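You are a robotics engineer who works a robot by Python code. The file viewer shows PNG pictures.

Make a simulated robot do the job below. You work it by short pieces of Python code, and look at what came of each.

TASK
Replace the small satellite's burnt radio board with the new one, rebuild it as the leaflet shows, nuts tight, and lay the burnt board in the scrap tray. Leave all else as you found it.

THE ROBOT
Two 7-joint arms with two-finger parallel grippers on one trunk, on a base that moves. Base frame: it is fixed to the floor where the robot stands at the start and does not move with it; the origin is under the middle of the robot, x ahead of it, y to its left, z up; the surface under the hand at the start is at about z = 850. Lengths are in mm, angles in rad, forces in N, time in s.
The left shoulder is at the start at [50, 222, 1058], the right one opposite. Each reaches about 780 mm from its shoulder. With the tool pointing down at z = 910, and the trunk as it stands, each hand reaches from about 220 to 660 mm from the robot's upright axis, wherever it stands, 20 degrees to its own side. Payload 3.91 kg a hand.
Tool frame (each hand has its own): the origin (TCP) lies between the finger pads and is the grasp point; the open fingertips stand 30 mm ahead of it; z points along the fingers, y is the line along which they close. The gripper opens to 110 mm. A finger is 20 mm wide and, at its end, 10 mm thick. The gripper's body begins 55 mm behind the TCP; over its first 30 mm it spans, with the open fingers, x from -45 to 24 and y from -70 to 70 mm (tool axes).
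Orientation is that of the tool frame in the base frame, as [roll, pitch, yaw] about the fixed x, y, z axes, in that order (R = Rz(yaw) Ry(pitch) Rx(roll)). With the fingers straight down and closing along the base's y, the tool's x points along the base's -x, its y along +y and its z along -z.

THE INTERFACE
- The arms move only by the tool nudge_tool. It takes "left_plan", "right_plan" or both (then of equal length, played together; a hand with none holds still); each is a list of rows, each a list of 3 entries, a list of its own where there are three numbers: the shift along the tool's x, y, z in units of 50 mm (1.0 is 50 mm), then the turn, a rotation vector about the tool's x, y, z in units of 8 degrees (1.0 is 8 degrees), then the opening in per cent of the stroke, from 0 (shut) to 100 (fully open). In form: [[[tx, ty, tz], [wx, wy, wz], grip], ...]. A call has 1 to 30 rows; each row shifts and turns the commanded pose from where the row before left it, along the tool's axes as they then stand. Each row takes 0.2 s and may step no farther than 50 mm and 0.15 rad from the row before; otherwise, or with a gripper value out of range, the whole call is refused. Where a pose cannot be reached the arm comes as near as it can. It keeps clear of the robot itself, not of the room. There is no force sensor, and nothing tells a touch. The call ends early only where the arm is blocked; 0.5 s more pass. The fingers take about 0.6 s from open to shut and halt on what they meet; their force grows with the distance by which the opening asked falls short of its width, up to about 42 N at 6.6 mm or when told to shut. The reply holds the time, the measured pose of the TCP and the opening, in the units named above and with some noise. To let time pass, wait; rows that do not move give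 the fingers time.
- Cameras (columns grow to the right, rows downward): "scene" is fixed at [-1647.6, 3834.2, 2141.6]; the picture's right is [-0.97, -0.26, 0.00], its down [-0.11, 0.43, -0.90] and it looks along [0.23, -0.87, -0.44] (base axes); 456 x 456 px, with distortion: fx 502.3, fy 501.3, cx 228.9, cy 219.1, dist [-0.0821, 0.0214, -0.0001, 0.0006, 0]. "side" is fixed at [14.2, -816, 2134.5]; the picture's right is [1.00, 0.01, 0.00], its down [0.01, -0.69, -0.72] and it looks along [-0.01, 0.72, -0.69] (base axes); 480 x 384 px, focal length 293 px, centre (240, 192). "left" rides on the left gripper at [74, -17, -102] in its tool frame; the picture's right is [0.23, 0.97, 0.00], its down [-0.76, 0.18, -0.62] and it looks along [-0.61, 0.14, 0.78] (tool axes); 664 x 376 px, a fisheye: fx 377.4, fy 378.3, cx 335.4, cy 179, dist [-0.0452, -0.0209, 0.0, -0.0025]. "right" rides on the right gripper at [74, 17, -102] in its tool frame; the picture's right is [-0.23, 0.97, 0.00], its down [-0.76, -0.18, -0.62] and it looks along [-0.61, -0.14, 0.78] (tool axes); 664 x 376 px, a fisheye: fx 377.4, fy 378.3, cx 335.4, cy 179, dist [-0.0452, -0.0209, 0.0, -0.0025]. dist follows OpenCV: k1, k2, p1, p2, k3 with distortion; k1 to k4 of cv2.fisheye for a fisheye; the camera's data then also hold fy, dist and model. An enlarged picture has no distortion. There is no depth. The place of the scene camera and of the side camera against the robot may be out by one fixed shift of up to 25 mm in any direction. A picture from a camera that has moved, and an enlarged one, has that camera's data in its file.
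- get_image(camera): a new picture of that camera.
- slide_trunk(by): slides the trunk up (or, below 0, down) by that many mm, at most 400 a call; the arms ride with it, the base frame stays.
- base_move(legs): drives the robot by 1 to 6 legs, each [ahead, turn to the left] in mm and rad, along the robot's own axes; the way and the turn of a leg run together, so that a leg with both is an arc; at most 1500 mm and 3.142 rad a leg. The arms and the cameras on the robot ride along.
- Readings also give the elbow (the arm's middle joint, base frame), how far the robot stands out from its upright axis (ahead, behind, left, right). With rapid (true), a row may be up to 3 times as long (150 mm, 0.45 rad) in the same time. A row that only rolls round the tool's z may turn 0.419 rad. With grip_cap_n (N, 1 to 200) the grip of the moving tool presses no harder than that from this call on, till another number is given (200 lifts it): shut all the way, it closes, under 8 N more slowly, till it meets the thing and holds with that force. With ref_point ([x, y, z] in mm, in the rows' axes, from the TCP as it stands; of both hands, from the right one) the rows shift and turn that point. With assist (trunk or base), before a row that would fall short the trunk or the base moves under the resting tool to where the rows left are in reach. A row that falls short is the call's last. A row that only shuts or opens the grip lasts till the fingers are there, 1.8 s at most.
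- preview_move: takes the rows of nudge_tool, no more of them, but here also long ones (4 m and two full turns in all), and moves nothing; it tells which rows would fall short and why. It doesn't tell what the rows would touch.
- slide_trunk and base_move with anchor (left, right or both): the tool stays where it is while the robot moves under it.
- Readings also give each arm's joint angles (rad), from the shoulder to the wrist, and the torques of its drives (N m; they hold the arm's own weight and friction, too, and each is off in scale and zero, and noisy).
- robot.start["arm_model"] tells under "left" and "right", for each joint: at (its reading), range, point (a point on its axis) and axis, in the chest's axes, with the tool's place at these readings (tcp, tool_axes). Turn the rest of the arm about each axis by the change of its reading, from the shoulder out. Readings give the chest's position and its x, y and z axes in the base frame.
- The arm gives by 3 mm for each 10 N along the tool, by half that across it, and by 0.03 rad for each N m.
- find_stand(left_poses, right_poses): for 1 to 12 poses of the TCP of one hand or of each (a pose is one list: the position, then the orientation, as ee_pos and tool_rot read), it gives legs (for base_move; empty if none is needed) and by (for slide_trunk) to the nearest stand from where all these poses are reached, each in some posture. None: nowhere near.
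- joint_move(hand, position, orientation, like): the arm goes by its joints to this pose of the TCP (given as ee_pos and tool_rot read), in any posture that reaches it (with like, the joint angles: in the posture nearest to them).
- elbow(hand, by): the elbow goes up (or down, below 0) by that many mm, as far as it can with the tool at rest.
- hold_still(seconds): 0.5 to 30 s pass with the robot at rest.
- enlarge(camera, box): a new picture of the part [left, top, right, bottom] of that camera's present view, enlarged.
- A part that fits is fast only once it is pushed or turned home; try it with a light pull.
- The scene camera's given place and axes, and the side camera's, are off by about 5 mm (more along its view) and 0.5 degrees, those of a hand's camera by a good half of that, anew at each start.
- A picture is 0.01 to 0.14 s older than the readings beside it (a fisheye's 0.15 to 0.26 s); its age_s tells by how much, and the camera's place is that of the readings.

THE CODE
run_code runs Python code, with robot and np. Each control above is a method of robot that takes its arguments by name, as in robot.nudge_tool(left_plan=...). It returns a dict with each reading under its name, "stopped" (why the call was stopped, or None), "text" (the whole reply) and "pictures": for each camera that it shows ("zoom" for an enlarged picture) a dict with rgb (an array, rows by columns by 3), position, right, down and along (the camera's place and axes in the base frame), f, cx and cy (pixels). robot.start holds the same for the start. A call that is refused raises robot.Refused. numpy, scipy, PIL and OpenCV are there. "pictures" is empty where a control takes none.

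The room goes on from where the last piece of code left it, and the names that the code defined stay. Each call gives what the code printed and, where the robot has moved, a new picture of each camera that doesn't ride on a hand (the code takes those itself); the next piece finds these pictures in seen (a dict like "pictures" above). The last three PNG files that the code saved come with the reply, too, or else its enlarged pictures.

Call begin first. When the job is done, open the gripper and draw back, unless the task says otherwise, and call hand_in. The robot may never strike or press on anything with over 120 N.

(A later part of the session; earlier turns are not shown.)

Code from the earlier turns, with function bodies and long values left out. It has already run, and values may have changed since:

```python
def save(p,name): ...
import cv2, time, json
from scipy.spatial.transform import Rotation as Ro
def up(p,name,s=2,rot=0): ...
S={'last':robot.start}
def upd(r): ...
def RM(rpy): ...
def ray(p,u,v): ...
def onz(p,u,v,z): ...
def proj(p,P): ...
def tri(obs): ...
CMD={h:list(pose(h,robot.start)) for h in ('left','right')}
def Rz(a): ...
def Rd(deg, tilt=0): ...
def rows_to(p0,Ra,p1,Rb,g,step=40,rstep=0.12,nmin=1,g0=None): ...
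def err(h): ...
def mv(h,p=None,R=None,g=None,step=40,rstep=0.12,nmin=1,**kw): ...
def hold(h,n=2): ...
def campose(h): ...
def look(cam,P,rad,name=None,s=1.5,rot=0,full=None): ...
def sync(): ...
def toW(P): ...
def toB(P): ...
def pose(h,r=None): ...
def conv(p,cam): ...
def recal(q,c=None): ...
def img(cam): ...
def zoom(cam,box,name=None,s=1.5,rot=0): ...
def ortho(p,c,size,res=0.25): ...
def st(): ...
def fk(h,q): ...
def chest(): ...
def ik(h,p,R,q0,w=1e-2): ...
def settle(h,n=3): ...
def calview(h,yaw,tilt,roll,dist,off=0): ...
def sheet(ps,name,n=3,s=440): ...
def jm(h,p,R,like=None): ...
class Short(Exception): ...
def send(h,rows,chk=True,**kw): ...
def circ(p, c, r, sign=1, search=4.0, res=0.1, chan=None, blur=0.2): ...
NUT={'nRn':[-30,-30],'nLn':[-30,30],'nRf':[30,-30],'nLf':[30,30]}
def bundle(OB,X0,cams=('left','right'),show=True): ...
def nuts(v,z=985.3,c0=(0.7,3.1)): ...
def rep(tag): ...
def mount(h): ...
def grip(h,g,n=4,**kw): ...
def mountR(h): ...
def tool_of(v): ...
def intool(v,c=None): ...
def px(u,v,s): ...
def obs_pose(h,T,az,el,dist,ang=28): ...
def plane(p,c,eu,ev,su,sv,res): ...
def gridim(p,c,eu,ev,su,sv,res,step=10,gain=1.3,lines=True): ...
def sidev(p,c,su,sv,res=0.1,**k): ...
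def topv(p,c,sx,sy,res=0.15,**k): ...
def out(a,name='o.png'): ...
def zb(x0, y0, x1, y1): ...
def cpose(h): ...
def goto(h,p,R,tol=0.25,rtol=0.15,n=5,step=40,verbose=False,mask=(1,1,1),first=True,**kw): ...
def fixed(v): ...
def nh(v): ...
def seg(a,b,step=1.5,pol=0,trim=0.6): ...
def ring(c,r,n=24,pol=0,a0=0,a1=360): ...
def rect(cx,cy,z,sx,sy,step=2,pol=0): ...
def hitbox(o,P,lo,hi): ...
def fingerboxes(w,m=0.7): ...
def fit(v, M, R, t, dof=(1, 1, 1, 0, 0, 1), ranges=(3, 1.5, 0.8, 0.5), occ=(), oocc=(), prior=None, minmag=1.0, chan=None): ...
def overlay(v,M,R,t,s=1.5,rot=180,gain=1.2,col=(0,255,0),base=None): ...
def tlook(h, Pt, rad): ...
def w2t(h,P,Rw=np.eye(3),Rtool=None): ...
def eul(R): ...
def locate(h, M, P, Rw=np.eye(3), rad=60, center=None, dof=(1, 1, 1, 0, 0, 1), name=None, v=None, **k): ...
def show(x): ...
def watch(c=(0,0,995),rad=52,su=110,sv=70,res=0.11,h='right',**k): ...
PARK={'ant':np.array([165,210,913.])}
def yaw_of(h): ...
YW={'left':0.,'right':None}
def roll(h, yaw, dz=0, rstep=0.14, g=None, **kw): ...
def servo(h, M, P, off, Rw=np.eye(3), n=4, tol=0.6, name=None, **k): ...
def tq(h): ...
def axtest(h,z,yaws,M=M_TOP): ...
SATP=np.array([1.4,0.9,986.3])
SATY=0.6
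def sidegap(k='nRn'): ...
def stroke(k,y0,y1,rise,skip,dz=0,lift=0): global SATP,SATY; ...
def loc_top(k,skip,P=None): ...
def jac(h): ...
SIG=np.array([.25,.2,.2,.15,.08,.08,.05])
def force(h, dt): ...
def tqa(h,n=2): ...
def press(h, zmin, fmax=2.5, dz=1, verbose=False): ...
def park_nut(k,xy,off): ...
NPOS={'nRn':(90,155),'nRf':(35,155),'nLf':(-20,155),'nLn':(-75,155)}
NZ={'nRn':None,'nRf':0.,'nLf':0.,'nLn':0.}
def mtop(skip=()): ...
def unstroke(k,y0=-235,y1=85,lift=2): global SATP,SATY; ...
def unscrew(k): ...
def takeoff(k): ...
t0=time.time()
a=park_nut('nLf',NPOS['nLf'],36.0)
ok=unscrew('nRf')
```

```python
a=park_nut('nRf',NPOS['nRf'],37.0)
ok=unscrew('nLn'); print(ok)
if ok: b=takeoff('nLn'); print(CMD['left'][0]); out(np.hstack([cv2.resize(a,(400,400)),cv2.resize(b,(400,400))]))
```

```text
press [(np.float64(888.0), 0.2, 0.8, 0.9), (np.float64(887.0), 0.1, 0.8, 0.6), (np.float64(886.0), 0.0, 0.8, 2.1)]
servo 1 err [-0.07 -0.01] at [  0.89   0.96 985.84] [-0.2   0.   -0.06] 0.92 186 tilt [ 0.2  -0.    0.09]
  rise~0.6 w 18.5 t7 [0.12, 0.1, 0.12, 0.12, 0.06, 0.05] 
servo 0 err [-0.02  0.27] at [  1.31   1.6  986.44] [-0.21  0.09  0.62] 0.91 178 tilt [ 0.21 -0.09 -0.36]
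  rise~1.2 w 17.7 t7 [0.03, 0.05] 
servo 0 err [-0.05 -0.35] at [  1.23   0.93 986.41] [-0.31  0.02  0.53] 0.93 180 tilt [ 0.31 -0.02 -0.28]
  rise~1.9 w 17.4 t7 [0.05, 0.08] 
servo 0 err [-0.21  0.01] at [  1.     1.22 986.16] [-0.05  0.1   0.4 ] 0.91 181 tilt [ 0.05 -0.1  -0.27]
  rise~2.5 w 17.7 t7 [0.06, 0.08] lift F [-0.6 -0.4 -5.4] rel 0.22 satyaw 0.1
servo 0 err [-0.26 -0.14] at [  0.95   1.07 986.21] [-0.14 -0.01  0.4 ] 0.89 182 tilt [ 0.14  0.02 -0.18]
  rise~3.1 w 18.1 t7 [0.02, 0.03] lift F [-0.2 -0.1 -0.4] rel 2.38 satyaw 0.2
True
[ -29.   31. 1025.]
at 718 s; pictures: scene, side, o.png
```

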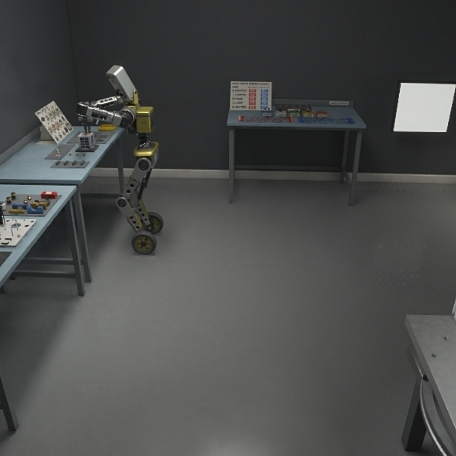

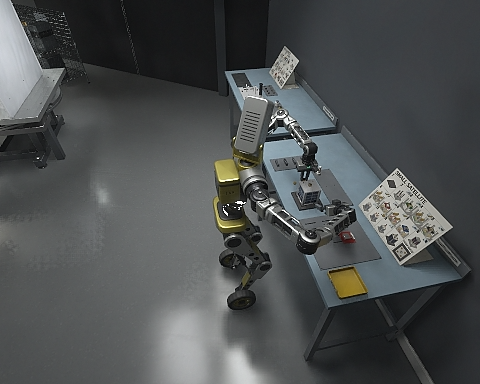

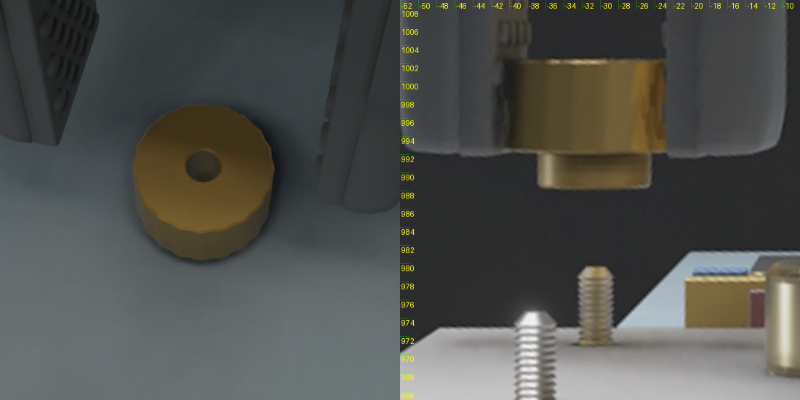

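```python
a=park_nut('nLn',NPOS['nLn'],36.0)
h='left'
mv(h,[1,1,1045]); mv(h,[1,1,1025],step=20); hold(h,2)
x=servo(h,mtop(),SATP,[0,0,0],Rz(np.radians(SATY)),rad=75,name='z1.png'); SATP=x[0]; SATY=eul(x[1])[2]
mv(h,[*CMD[h][0][:2],round(SATP[2]-14+1.3+31)],step=8); hold(h,1); t=tqa(h)
grip(h,0,5,grip_cap_n=35); print(S['last']['left_gripper_width'],force(h,tqa(h)-t).round(1),CMD[h][0]); LIDG=CMD[h][0].copy()
def lift(h,dz,step=2,fmax=8,inc=4):
    t=tqa(h); log=[]; z1=CMD[h][0][2]+dz
    while CMD[h][0][2]<z1-1e-6:
        mv(h,CMD[h][0]+[0,0,min(inc,z1-CMD[h][0][2])],step=step); F=force(h,tqa(h,1)-t); log.append([float(CMD[h][0][2])]+F.round(1).tolist())
        if np.abs(F).max()>fmax: print(log); raise Short('lift resists %s'%F)
    print('lift',log)
lift(h,8,1,inc=2)
out(watch(c=(0,-30,975),rad=62,su=120,sv=50,res=0.12),'z2.png')
```

```text
press [(np.float64(887.0), 0.0, -0.4, 0.3), (np.float64(886.0), -0.1, 0.4, 1.4), (np.float64(885.0), 0.2, 0.2, 2.3)]
servo 0 err [-0.52  0.04] at [  0.48   1.04 985.19] [-0.04  0.02  0.15] 0.89 166 tilt [ 0.04 -0.02 -0.05]
18.8 [-0.2 -0.3  0.3] [   1.    1. 1003.]
lift [[1005.0, -0.1, -0.4, -5.0], [1007.0, 0.0, -0.4, -3.7], [1009.0, -0.1, -0.3, -3.7], [1011.0, -0.2, -0.3, -4.0]]
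at 746 s; pictures: scene, side, z1.png, z2.png
```

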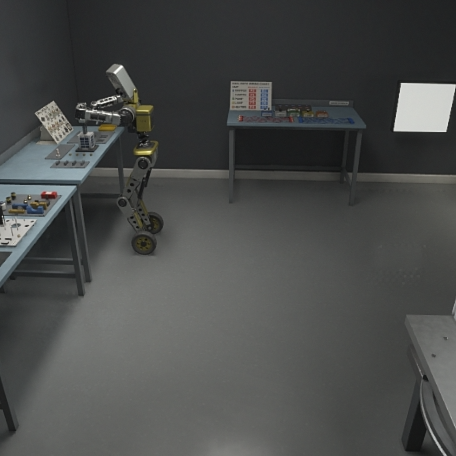

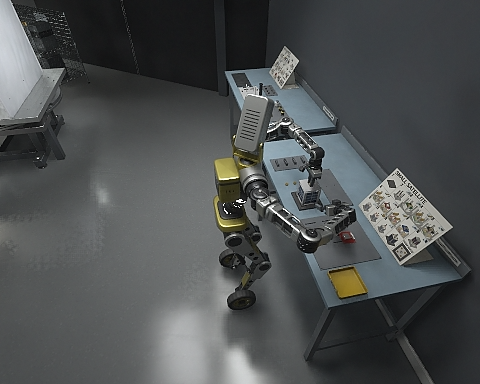

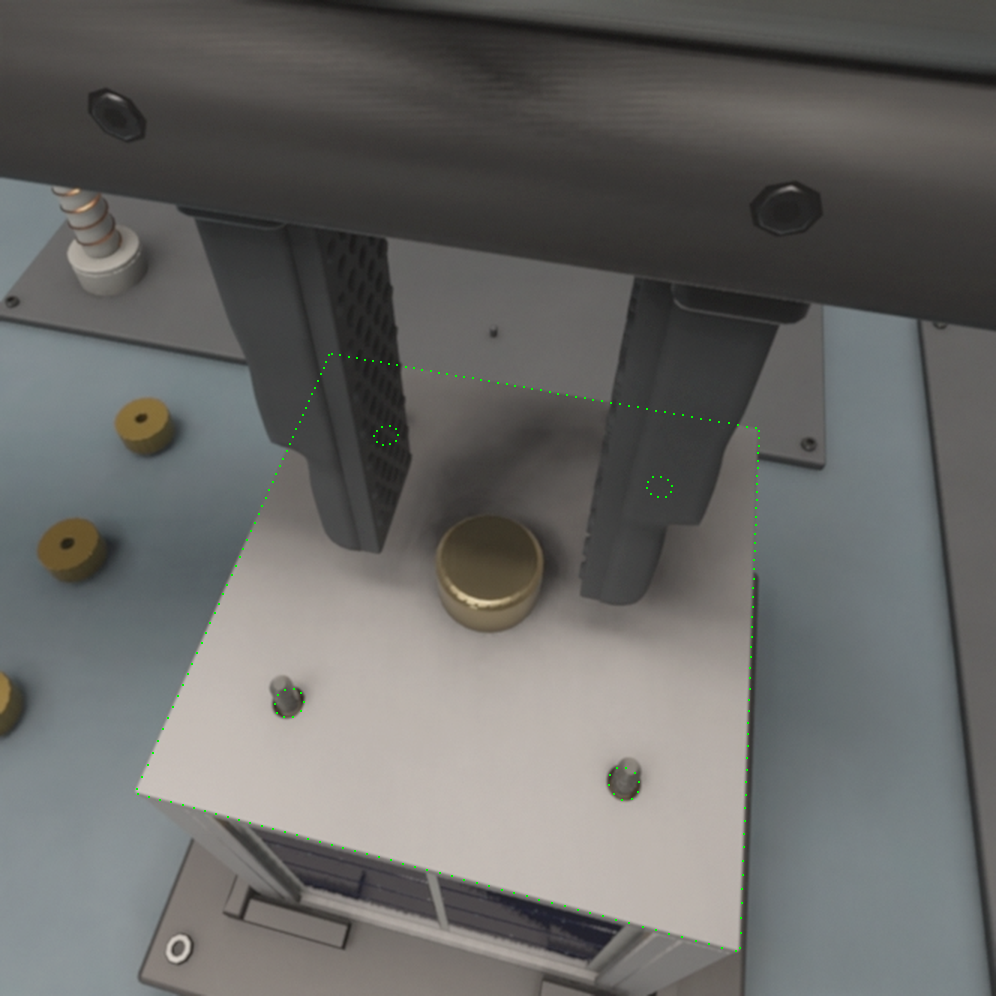

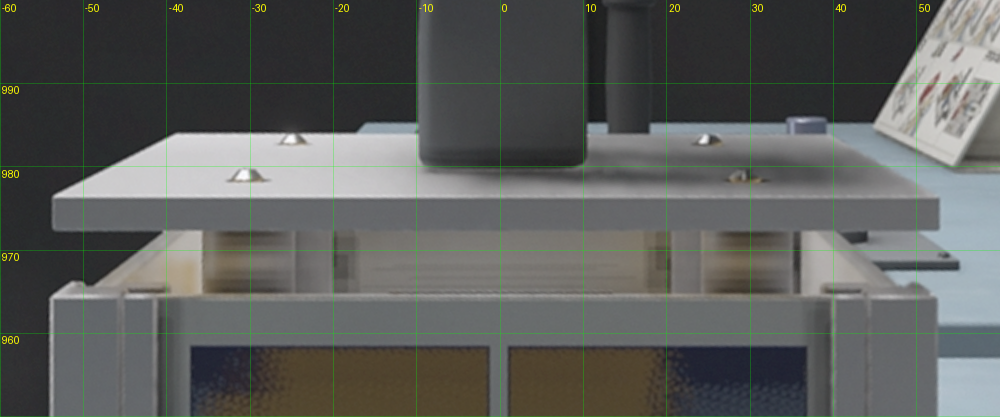

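```python
lift(h,32,2,fmax=6,inc=4)
out(watch(c=(0,-30,990),rad=62,su=120,sv=70,res=0.12),'z2.png')
x=locate('left',np.vstack([rect(0,0,0,100,100,2)]+[ring(c+[0],2.6,12) for c in NUT.values()]),CMD[h][0]-[0,0,32],rad=75,dof=(1,1,1,1,1,1),name='z1.png'); show(x); print(CMD[h][0])
```

```text
lift [[1015.0, 0.0, 0.2, -0.6], [1019.0, -0.2, 0.2, 0.1], [1023.0, -0.4, 0.2, 0.1], [1027.0, -0.2, 0.3, 0.3], [1031.0, -0.1, -0.2, 0.5], [1035.0, -0.1, 0.3, -0.1], [1039.0, -0.8, -0.1, 0.2], [1043.0, -0.3, 0.3, 1.1]]
[   0.55    0.94 1011.29] [0.23 0.04 0.22] {'n': 176, 'inl': 0.94, 'med': 0.04, 'tilt': array([-0.07, -0.04, -0.  ])}
[   1.    1. 1043.]
at 754 s; pictures: scene, side, z2.png, z1.png
```

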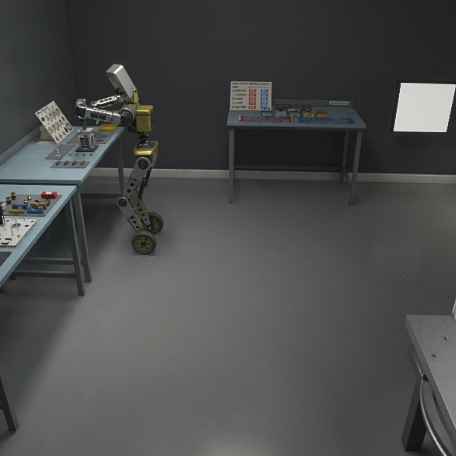

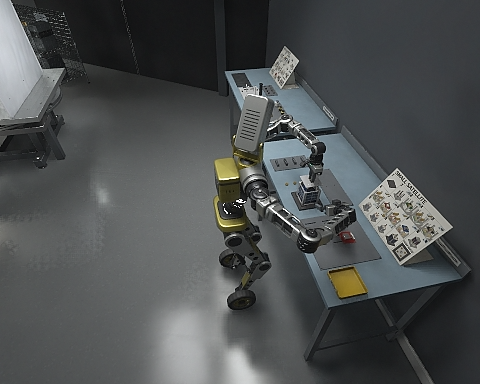

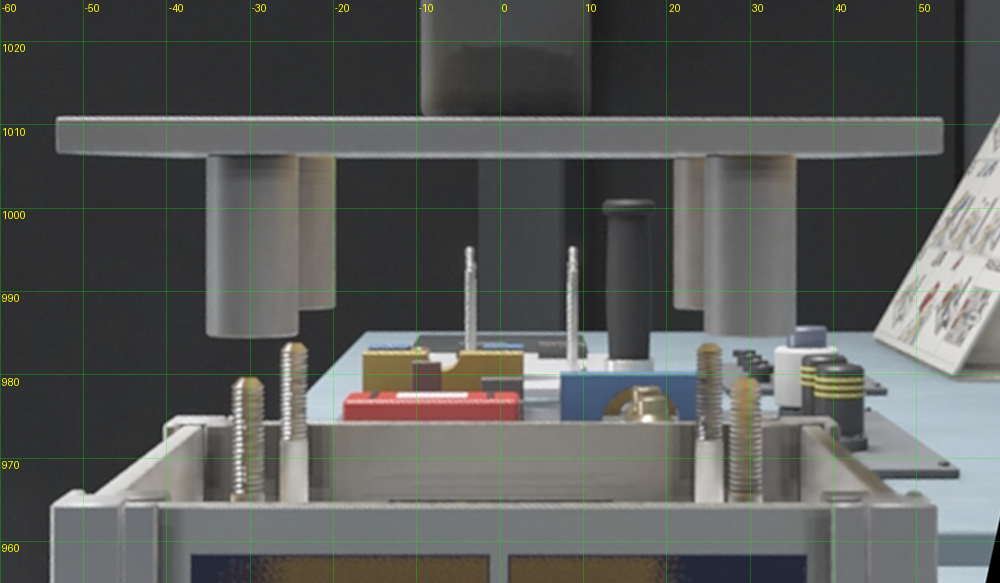

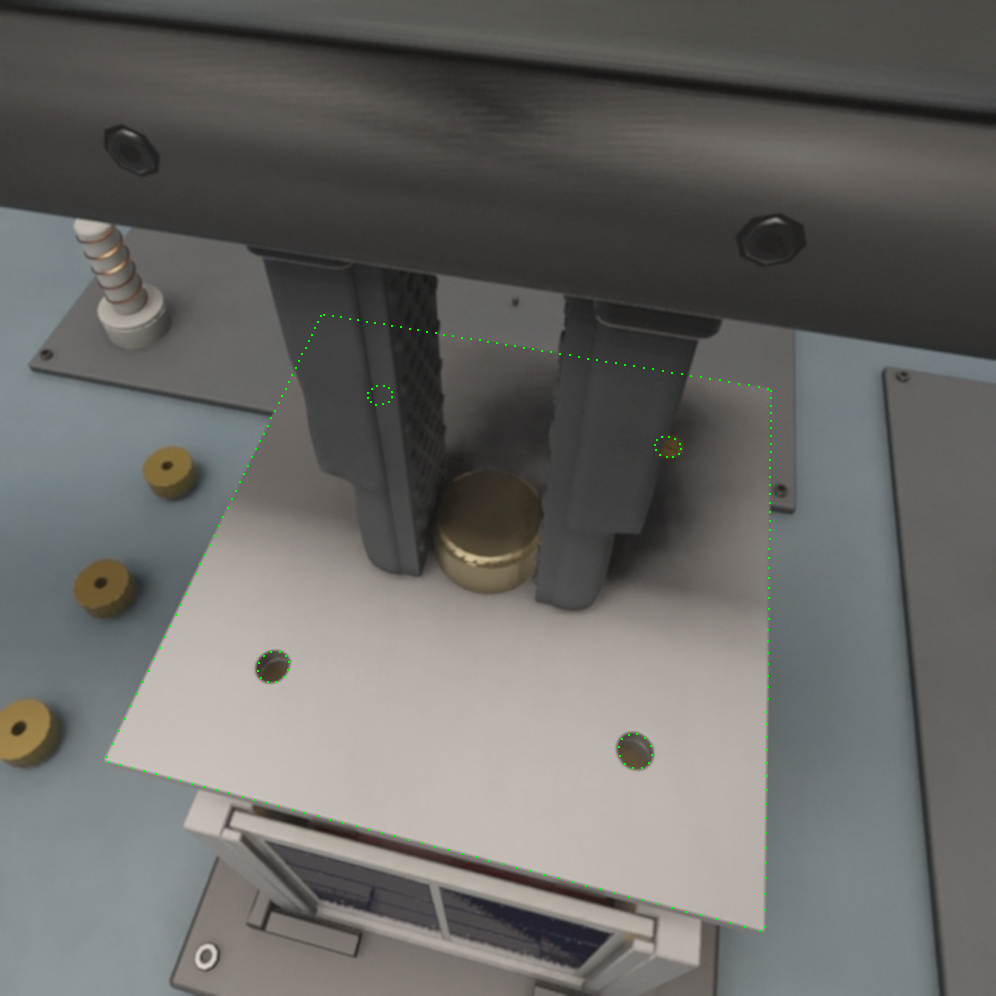

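```python
mv(h,[1,1,1070]); mv(h,[-30,245,1070]); mv(h,[-30,245,925]); mv(h,[-30,245,914],step=4)
press(h,903,3.0); PARK['lid']=CMD[h][0].copy(); grip(h,32/1.1,4); mv(h,CMD[h][0]+[0,0,30],step=10); mv(h,[-30,245,1070])
grip(h,100,1); mv(h,[10,10,1070]); hold(h,2)
I1=tlook(h,w2t(h,[0,0,960])[1],68); up(I1,'z1.png',2,180)
mv(h,[62,16,1060]); hold(h,2)
I2=tlook(h,w2t(h,[0,0,960])[1],68); up(I2,'z2.png',2,180)
```

```text
press [(np.float64(908.0), -0.0, 0.5, 0.4), (np.float64(907.0), -0.4, 0.5, 2.8), (np.float64(906.0), -0.1, 0.4, 3.2)]
at 774 s; pictures: scene, side, z1.png, z2.png
```

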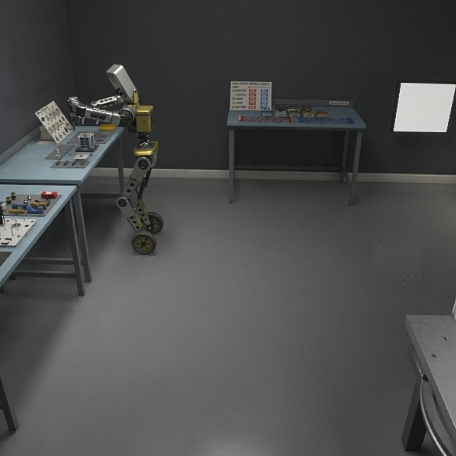

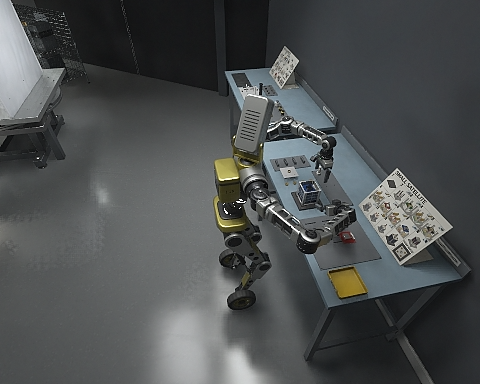

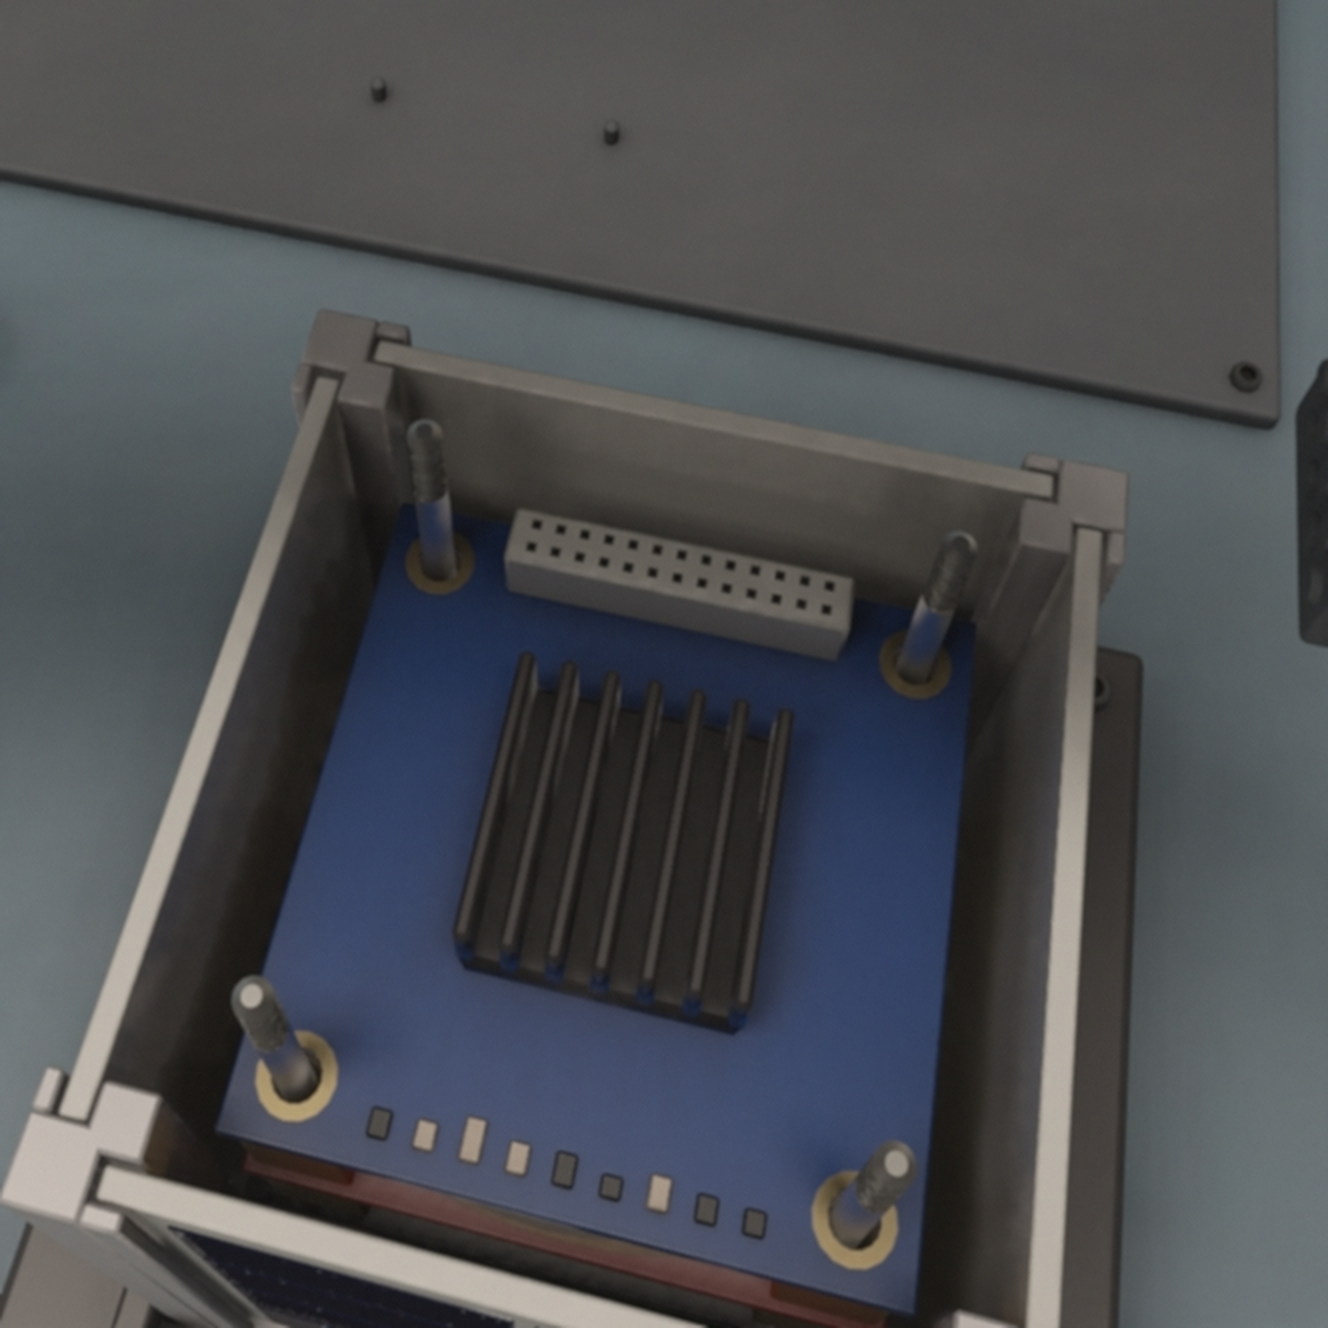

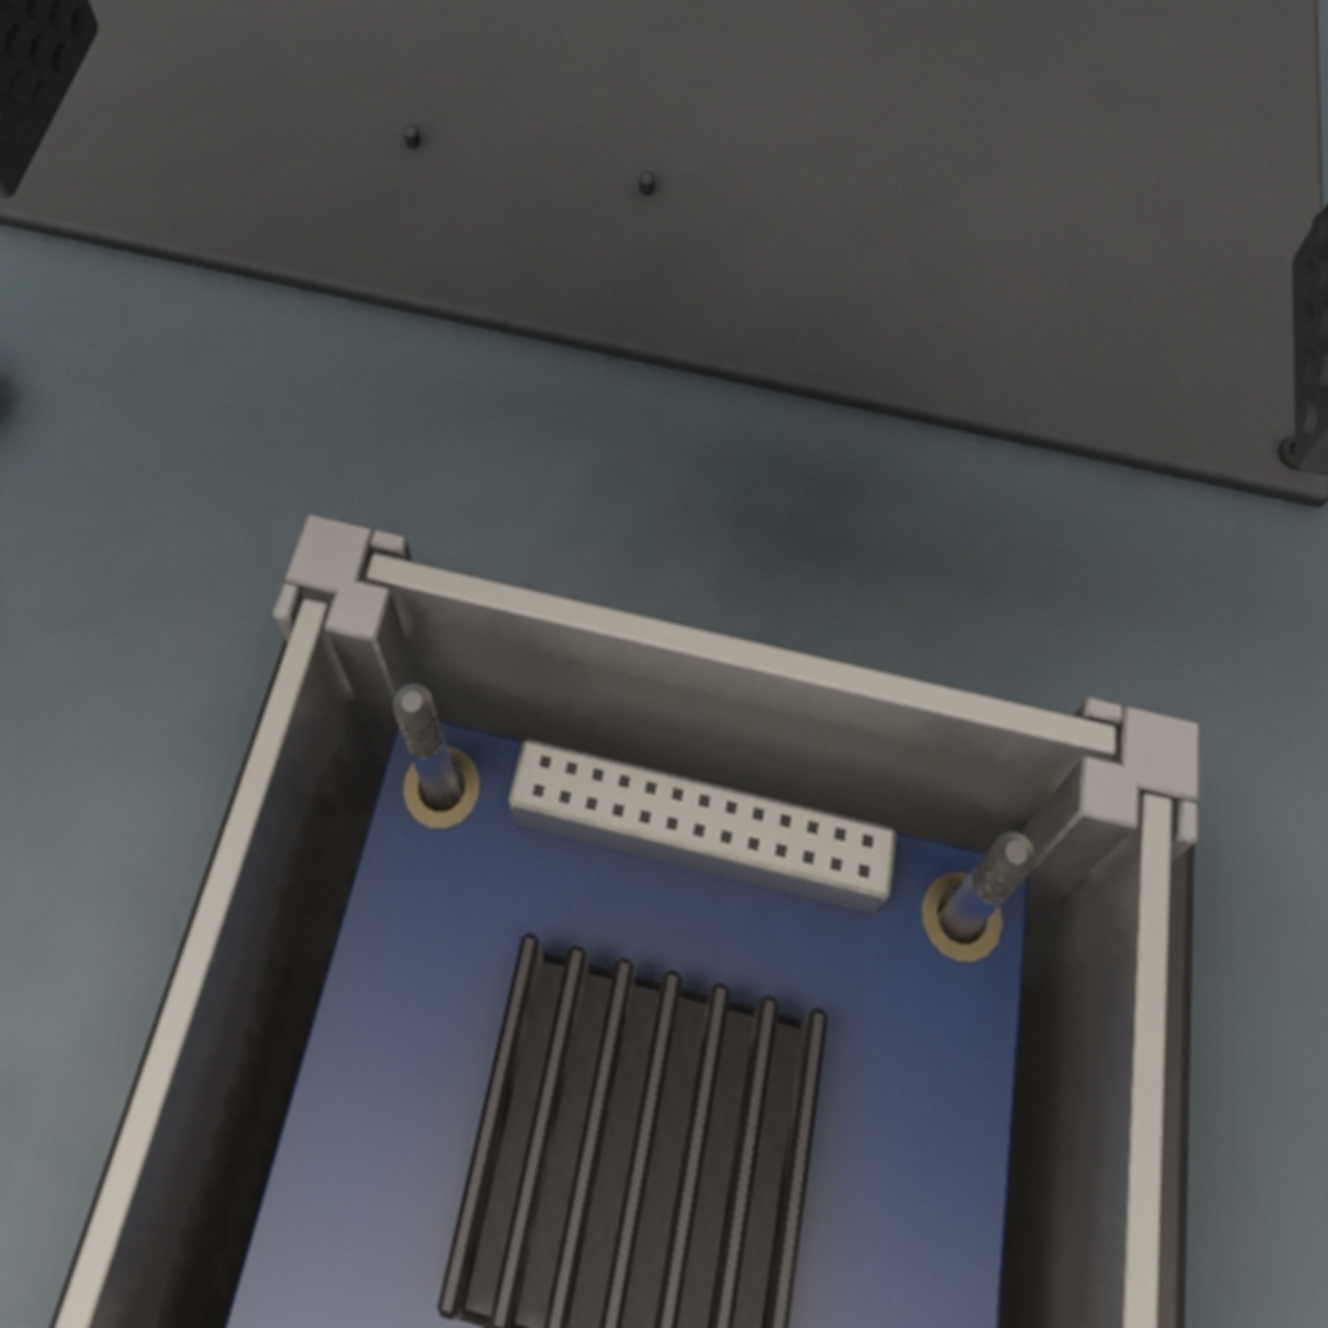

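```python
def inobj(v,R,t):
    q=dict(v); q['position']=R.T@(v['position']-t)
    for k in ('right','down','along'): q[k]=R.T@v[k]
    q.pop('occ',None); return q
def posts(z=0):
    L=[]
    for sx in (-1,1):
        for sy in (-1,1):
            L+=[seg([50*sx,50*sy,z],[42.6*sx,50*sy,z],1),seg([50*sx,50*sy,z],[50*sx,42.6*sy,z],1)]
    return np.vstack(L)
mv(h,[10,16,1090]); hold(h,2)
M0=np.vstack([posts()]+[ring(c+[13],1.0,8) for c in NUT.values()])
x=locate(h,M0,[0.5,1,967.5],rad=66,prior=[5,5,1,9,9,1],ranges=(1.5,.8,.5)); show(x)
q=inobj(x[2]['v'],x[2]['Rt'],x[2]['tt']-x[2]['Rt']@[0,0,967])
out(topv(q,[0,0,967],110,110,0.09,step=5,gain=1.5),'z1.png')
out(topv(q,[0,0,945],84,84,0.09,step=5,gain=1.5),'z2.png'); print(q['position'])
```

```text
[  0.23   1.04 968.56] [0.05 0.1  0.  ] {'n': 73, 'inl': 0.89, 'med': 0.08, 'tilt': array([-0.05, -0.1 , -0.08])}
[ -64.15380459   -0.54573586 1191.02393815]
at 775 s; pictures: scene, side, z1.png, z2.png
```

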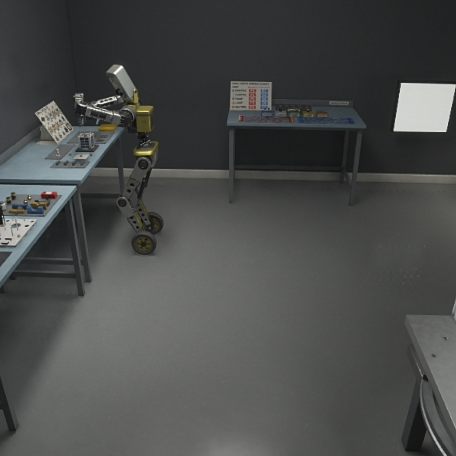

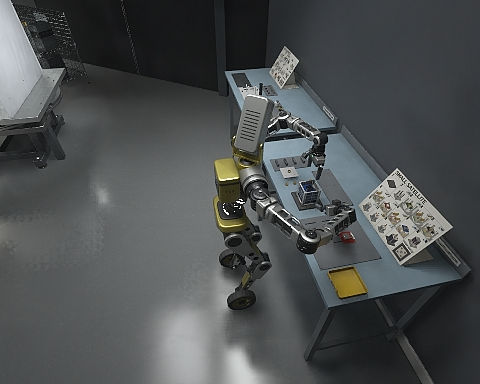

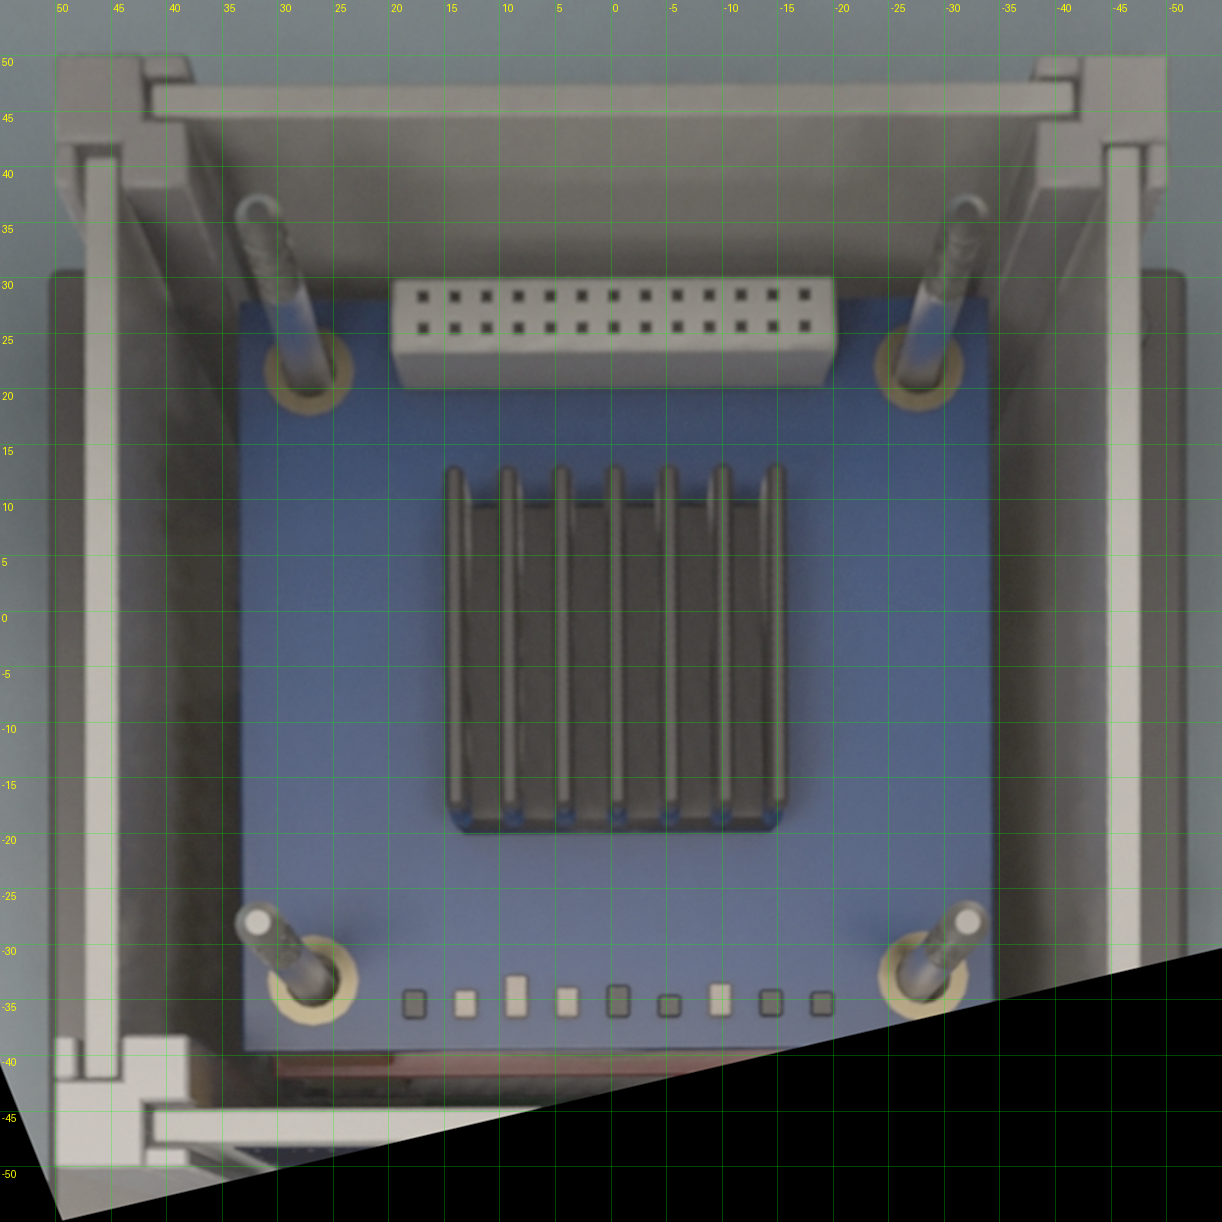

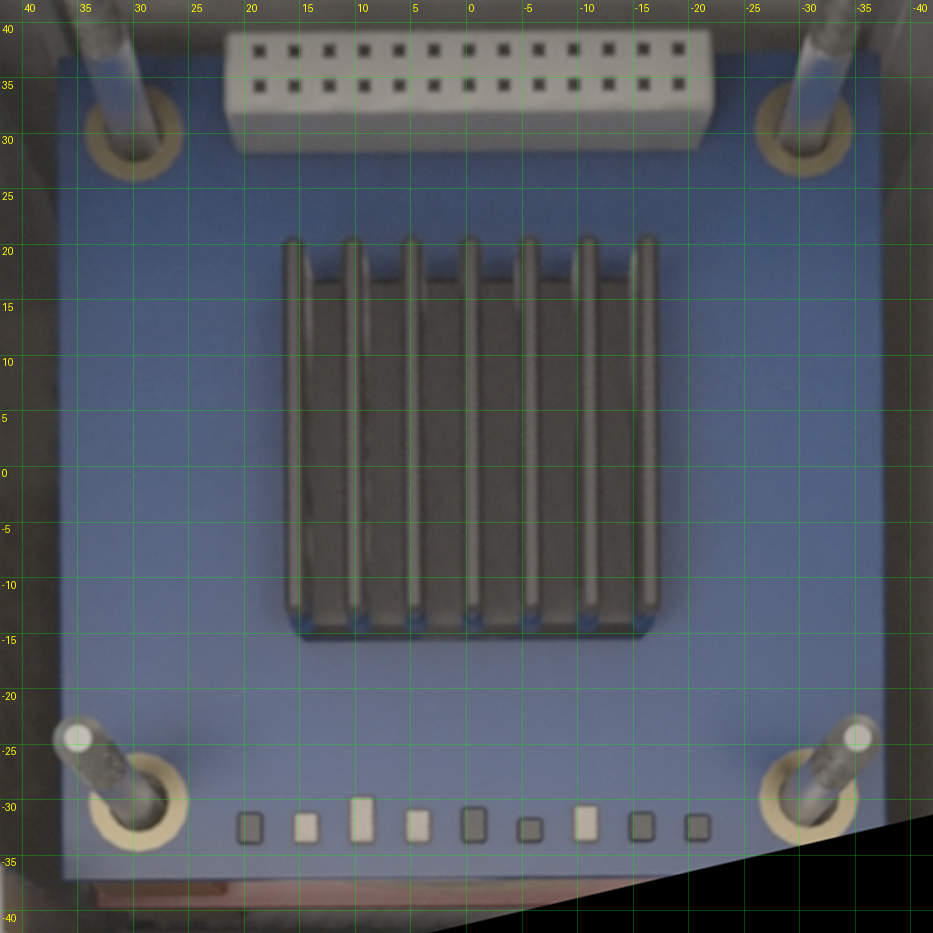

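```python
mv(h,[-10,366,1050]); roll(h,-90,rstep=0.3); mv(h,[-25,366,960]); hold(h,2)
K1=look(h,[-10,366,865],48); up(K1,'z1.png',1.5,180)
mv(h,[-10,366,1000]); roll(h,0,rstep=0.3); mv(h,[-35,366,960]); hold(h,2)
K2=look(h,[-10,366,865],48); up(K2,'z2.png',1.5,180); print(K1['position'],K2['position']); st()
out(np.hstack([topv(K,[-10,366,875],30,80,0.11,step=5) for K in (K1,K2)]),'z3.png')
```

```text
[ -39.25624129  438.06526085 1062.99441174] [-108.2972628   350.87459899 1061.19607087]
left [-35.3 365.4 956.8] rpy [ 0.15  0.11 -0.31] w 109.9 q [1.65, 1.36, -1.7, 1.94, 1.57, -1.52, 0.58] el [-286.  505. 1159.]
right [  17.1 -203.4 1012.4] rpy [ -0.15 -58.84  90.33] w 110.0 q [1.6, 1.18, -1.76, 1.72, 2.59, -1.03, -1.43] el [-239. -495. 1157.]
t 785.9 chest [-417.4   -3.4 1158.4] [-398.0, 85.0]
at 786 s; pictures: scene, side, z1.png, z2.png, z3.png
```

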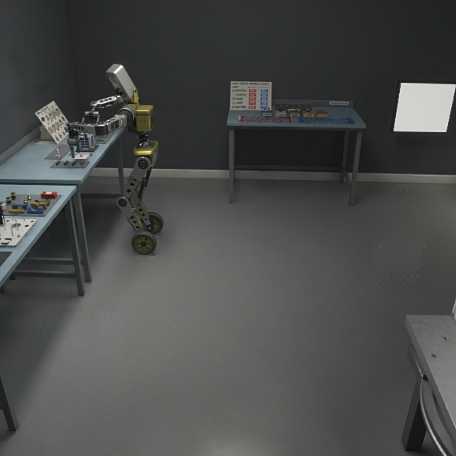

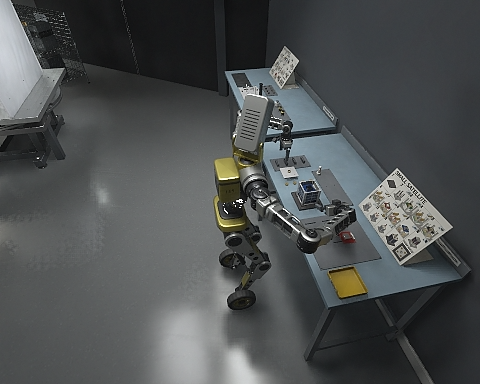

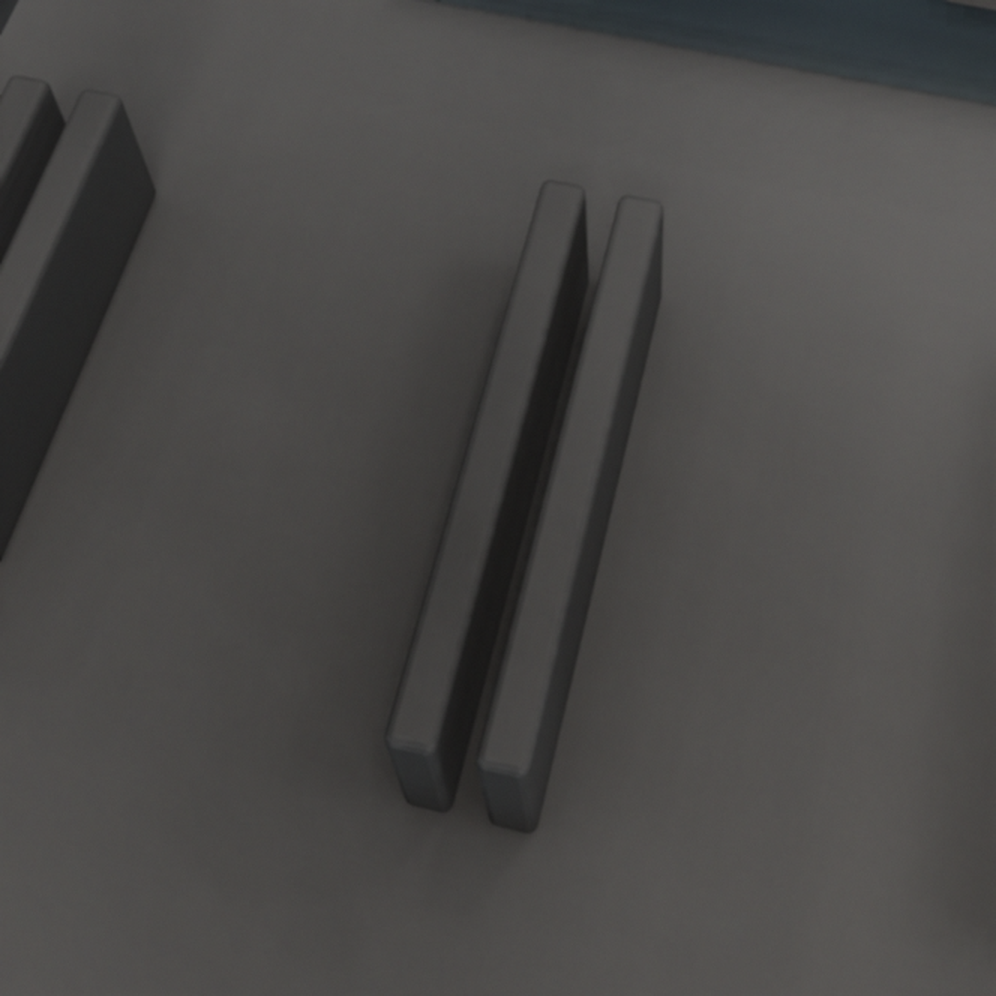

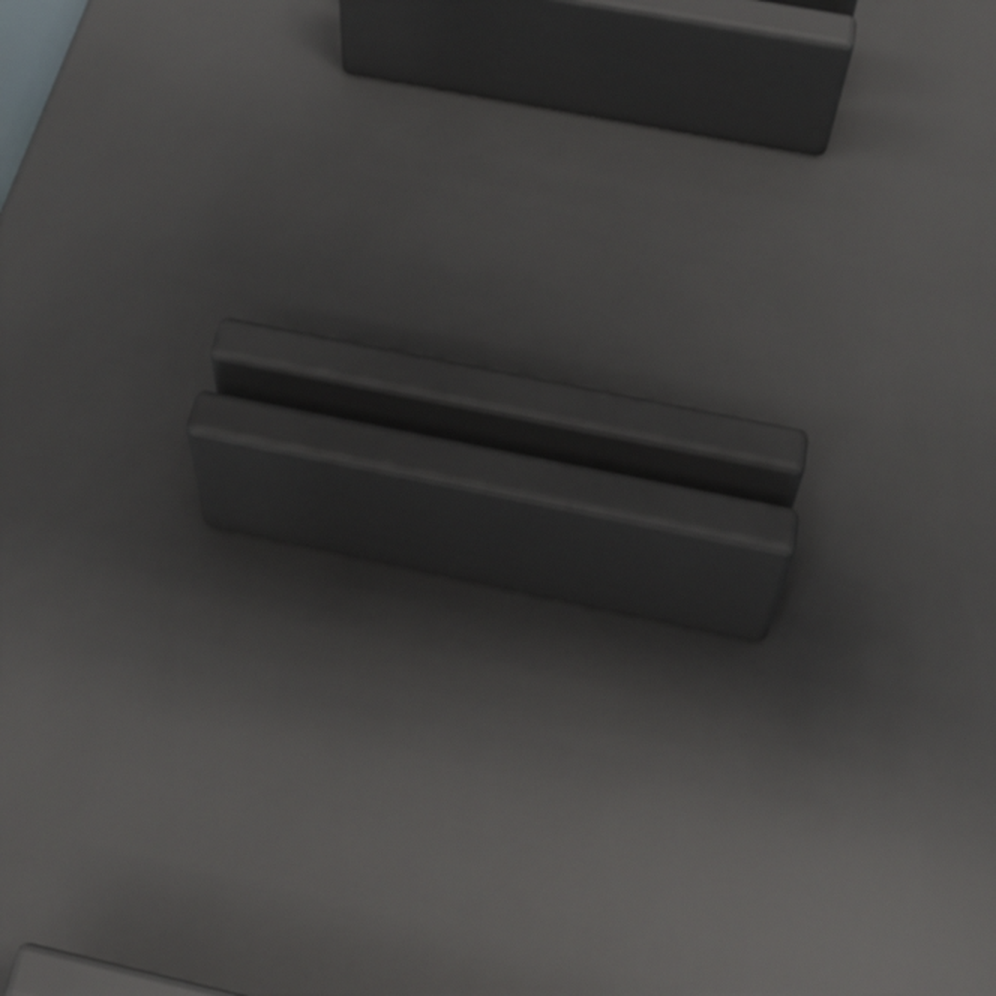

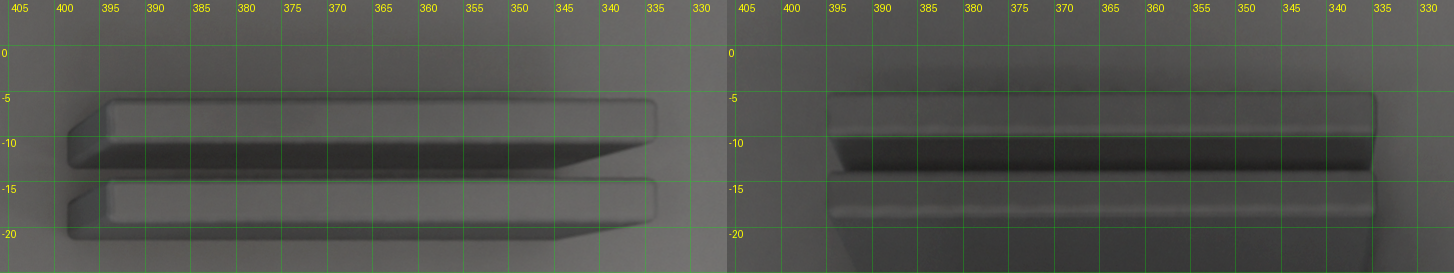

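```python
def frame_model(panels=('n','f')):
    L=[]
    for sx in (-1,1):
        for sy in (-1,1):
            for a,b in (([50,50],[42.4,50]),([50,50],[50,42.4]),([38.2,38.2],[43.8,38.2]),([38.2,38.2],[38.2,43.8])):
                L.append(seg([a[0]*sx,a[1]*sy,0],[b[0]*sx,b[1]*sy,0],0.8))
    L+=[ring(c+[13.2],1.15,8) for c in NUT.values()]
    for k in panels:
        for o in (44.6,47.6):
            s_=1 if k in 'fl' else -1
            L.append(seg([o*s_,-37,-0.3],[o*s_,37,-0.3],4) if k in 'nf' else seg([-37,o*s_,-0.3],[37,o*s_,-0.3],4))
    return np.vstack(L)
FP={'left':np.array([0.3,1,968.4])}; FY={'left':0.}
mv(h,[-35,366,1050]); grip(h,14/1.1,1); mv(h,[0,47,1050]); mv(h,[0,47,1012],step=20); hold(h,2)
x=servo(h,frame_model('nflr'),FP[h],[0,46.1,0],center=[0,15,967],rad=70,prior=[5,5,1,9,9,1],ranges=(1.5,.8,.5),name='z1.png'); FP[h]=x[0]
```

```text
servo 0 err [ 0.01 -0.1 ] at [  0.41   0.8  967.97] [-0.14 -0.08  0.51] 0.95 255 tilt [ 0.14  0.08 -0.49]
at 793 s; pictures: scene, side, z1.png
```

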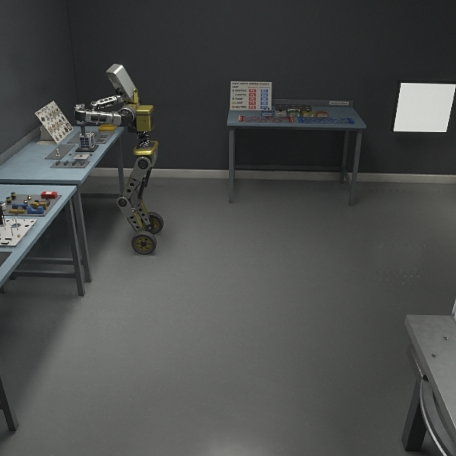

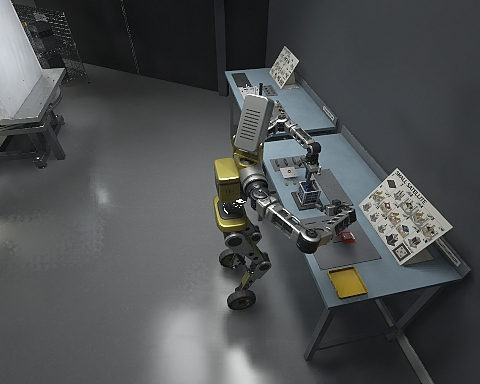

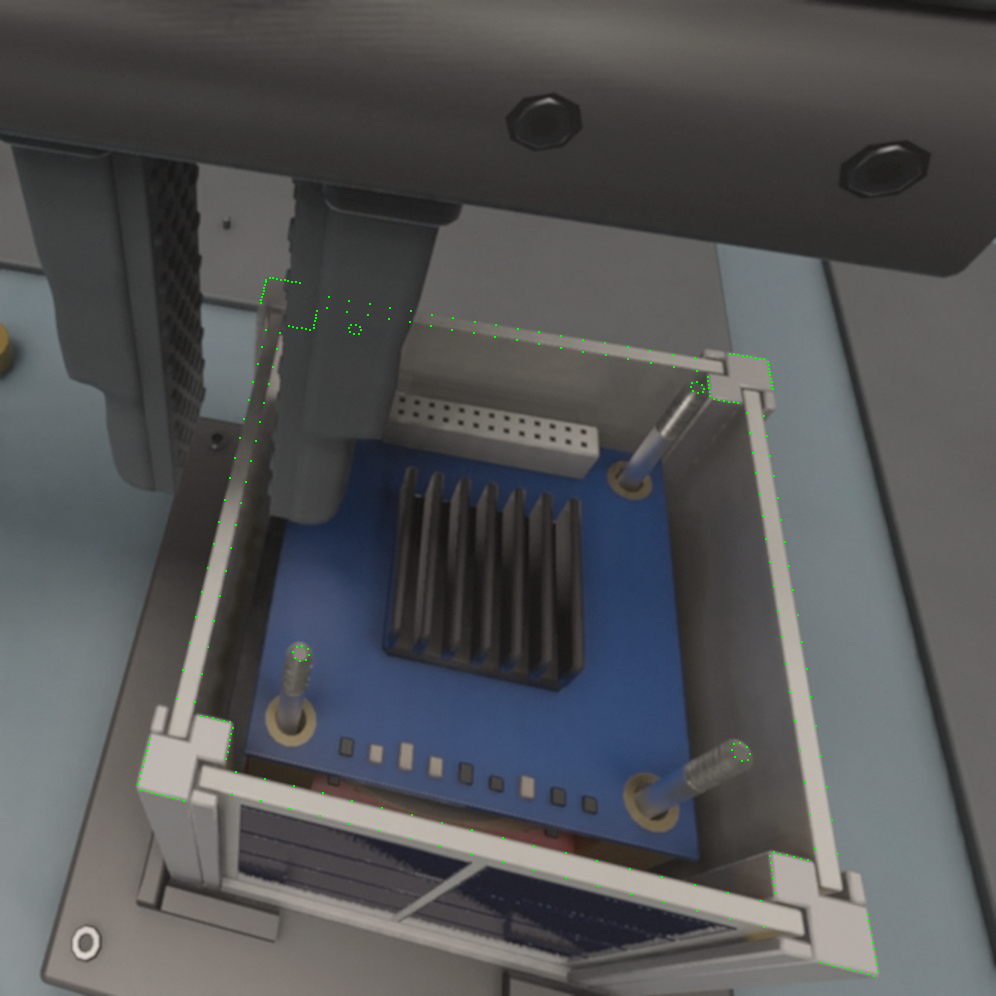

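```python
def align(h,M,P,off,Rw=np.eye(3),n=6,tol=0.6,ytol=0.25,name=None,tgt=None,dyaw=0,**k):
    # yaw and x,y servo: the part's point off onto the tool axis (or onto tool-frame point tgt), tool yaw = part yaw + nominal
    P=np.array(P,float); y0=round(YW[h]/90)*90
    for i in range(n):
        x=locate(h,M,P,Rw,name=name,**k); P=x[0]; Rw=Rz(np.radians(eul(x[1])[2]+x[2]['tilt'][2]))
        e=(x[0]+x[1]@np.array(off,float)-CMD[h][0]-(0 if tgt is None else CMD[h][1]@np.array(tgt,float)))[:2]; ey=eul(x[1])[2]+y0+dyaw-YW[h]
        if (np.abs(e).max()<=tol and abs(ey)<=ytol) or i==n-1: break
        if np.abs(e).max()>5 or x[2]['inl']<0.4 or abs(ey)>6: raise Short('servo doubt %s %s %s'%(e,ey,x[2]['inl']))
        if abs(ey)>ytol: roll(h,YW[h]+ey)
        d=np.where(np.abs(e)>tol,np.round(e),0)
        if np.any(d): mv(h,CMD[h][0]+np.r_[d,0])
        hold(h,2)
    print('align',i,'err',e.round(2),round(ey,2),'at',x[0].round(2),eul(x[1]),x[2]['inl'],x[2]['n'],'tilt',x[2]['tilt']); x[2]['e']=e; x[2]['ey']=ey; return x
FK=dict(prior=[5,5,1,9,9,1],ranges=(1.5,.8,.5))
x=align(h,frame_model('nflr'),FP[h],[0,46.1,0],center=[0,15,967],rad=70,**FK); FP[h]=x[0]
t=tqa(h); mv(h,[*CMD[h][0][:2],round(FP[h][2]-17+31)],step=6); print(force(h,tqa(h)-t).round(1)); t=tqa(h)
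grip(h,0,5,grip_cap_n=30); print(S['last']['left_gripper_width'],force(h,tqa(h)-t).round(1),CMD[h][0]); PG={'l':(CMD[h][0].copy(),YW[h],FP[h].copy())}
lift(h,8,1,inc=2); lift(h,32,3,inc=8,fmax=5)
out(watch(c=(0,46,990),rad=70,su=130,sv=80,res=0.14),'z2.png')
```

```text
align 1 err [-0.09 -0.15] -0.02 at [  0.3    0.75 967.88] [-0.09 -0.    0.49] 0.95 253 tilt [ 0.09  0.   -0.46]
[ 0.5  0.1 -0.6]
1.9 [ 0.3 -0.4 -0.8] [  0.  47. 982.]
lift [[984.0, -0.1, 0.2, -0.2], [986.0, 0.0, 0.3, -0.9], [988.0, 0.2, 0.2, -0.7], [990.0, -0.2, 0.3, -0.8]]
lift [[998.0, -0.2, -0.5, 0.1], [1006.0, -0.3, 0.4, 0.6], [1014.0, -0.3, -0.9, 0.1], [1022.0, -0.6, 0.3, 1.0]]
at 810 s; pictures: scene, side, z2.png
```

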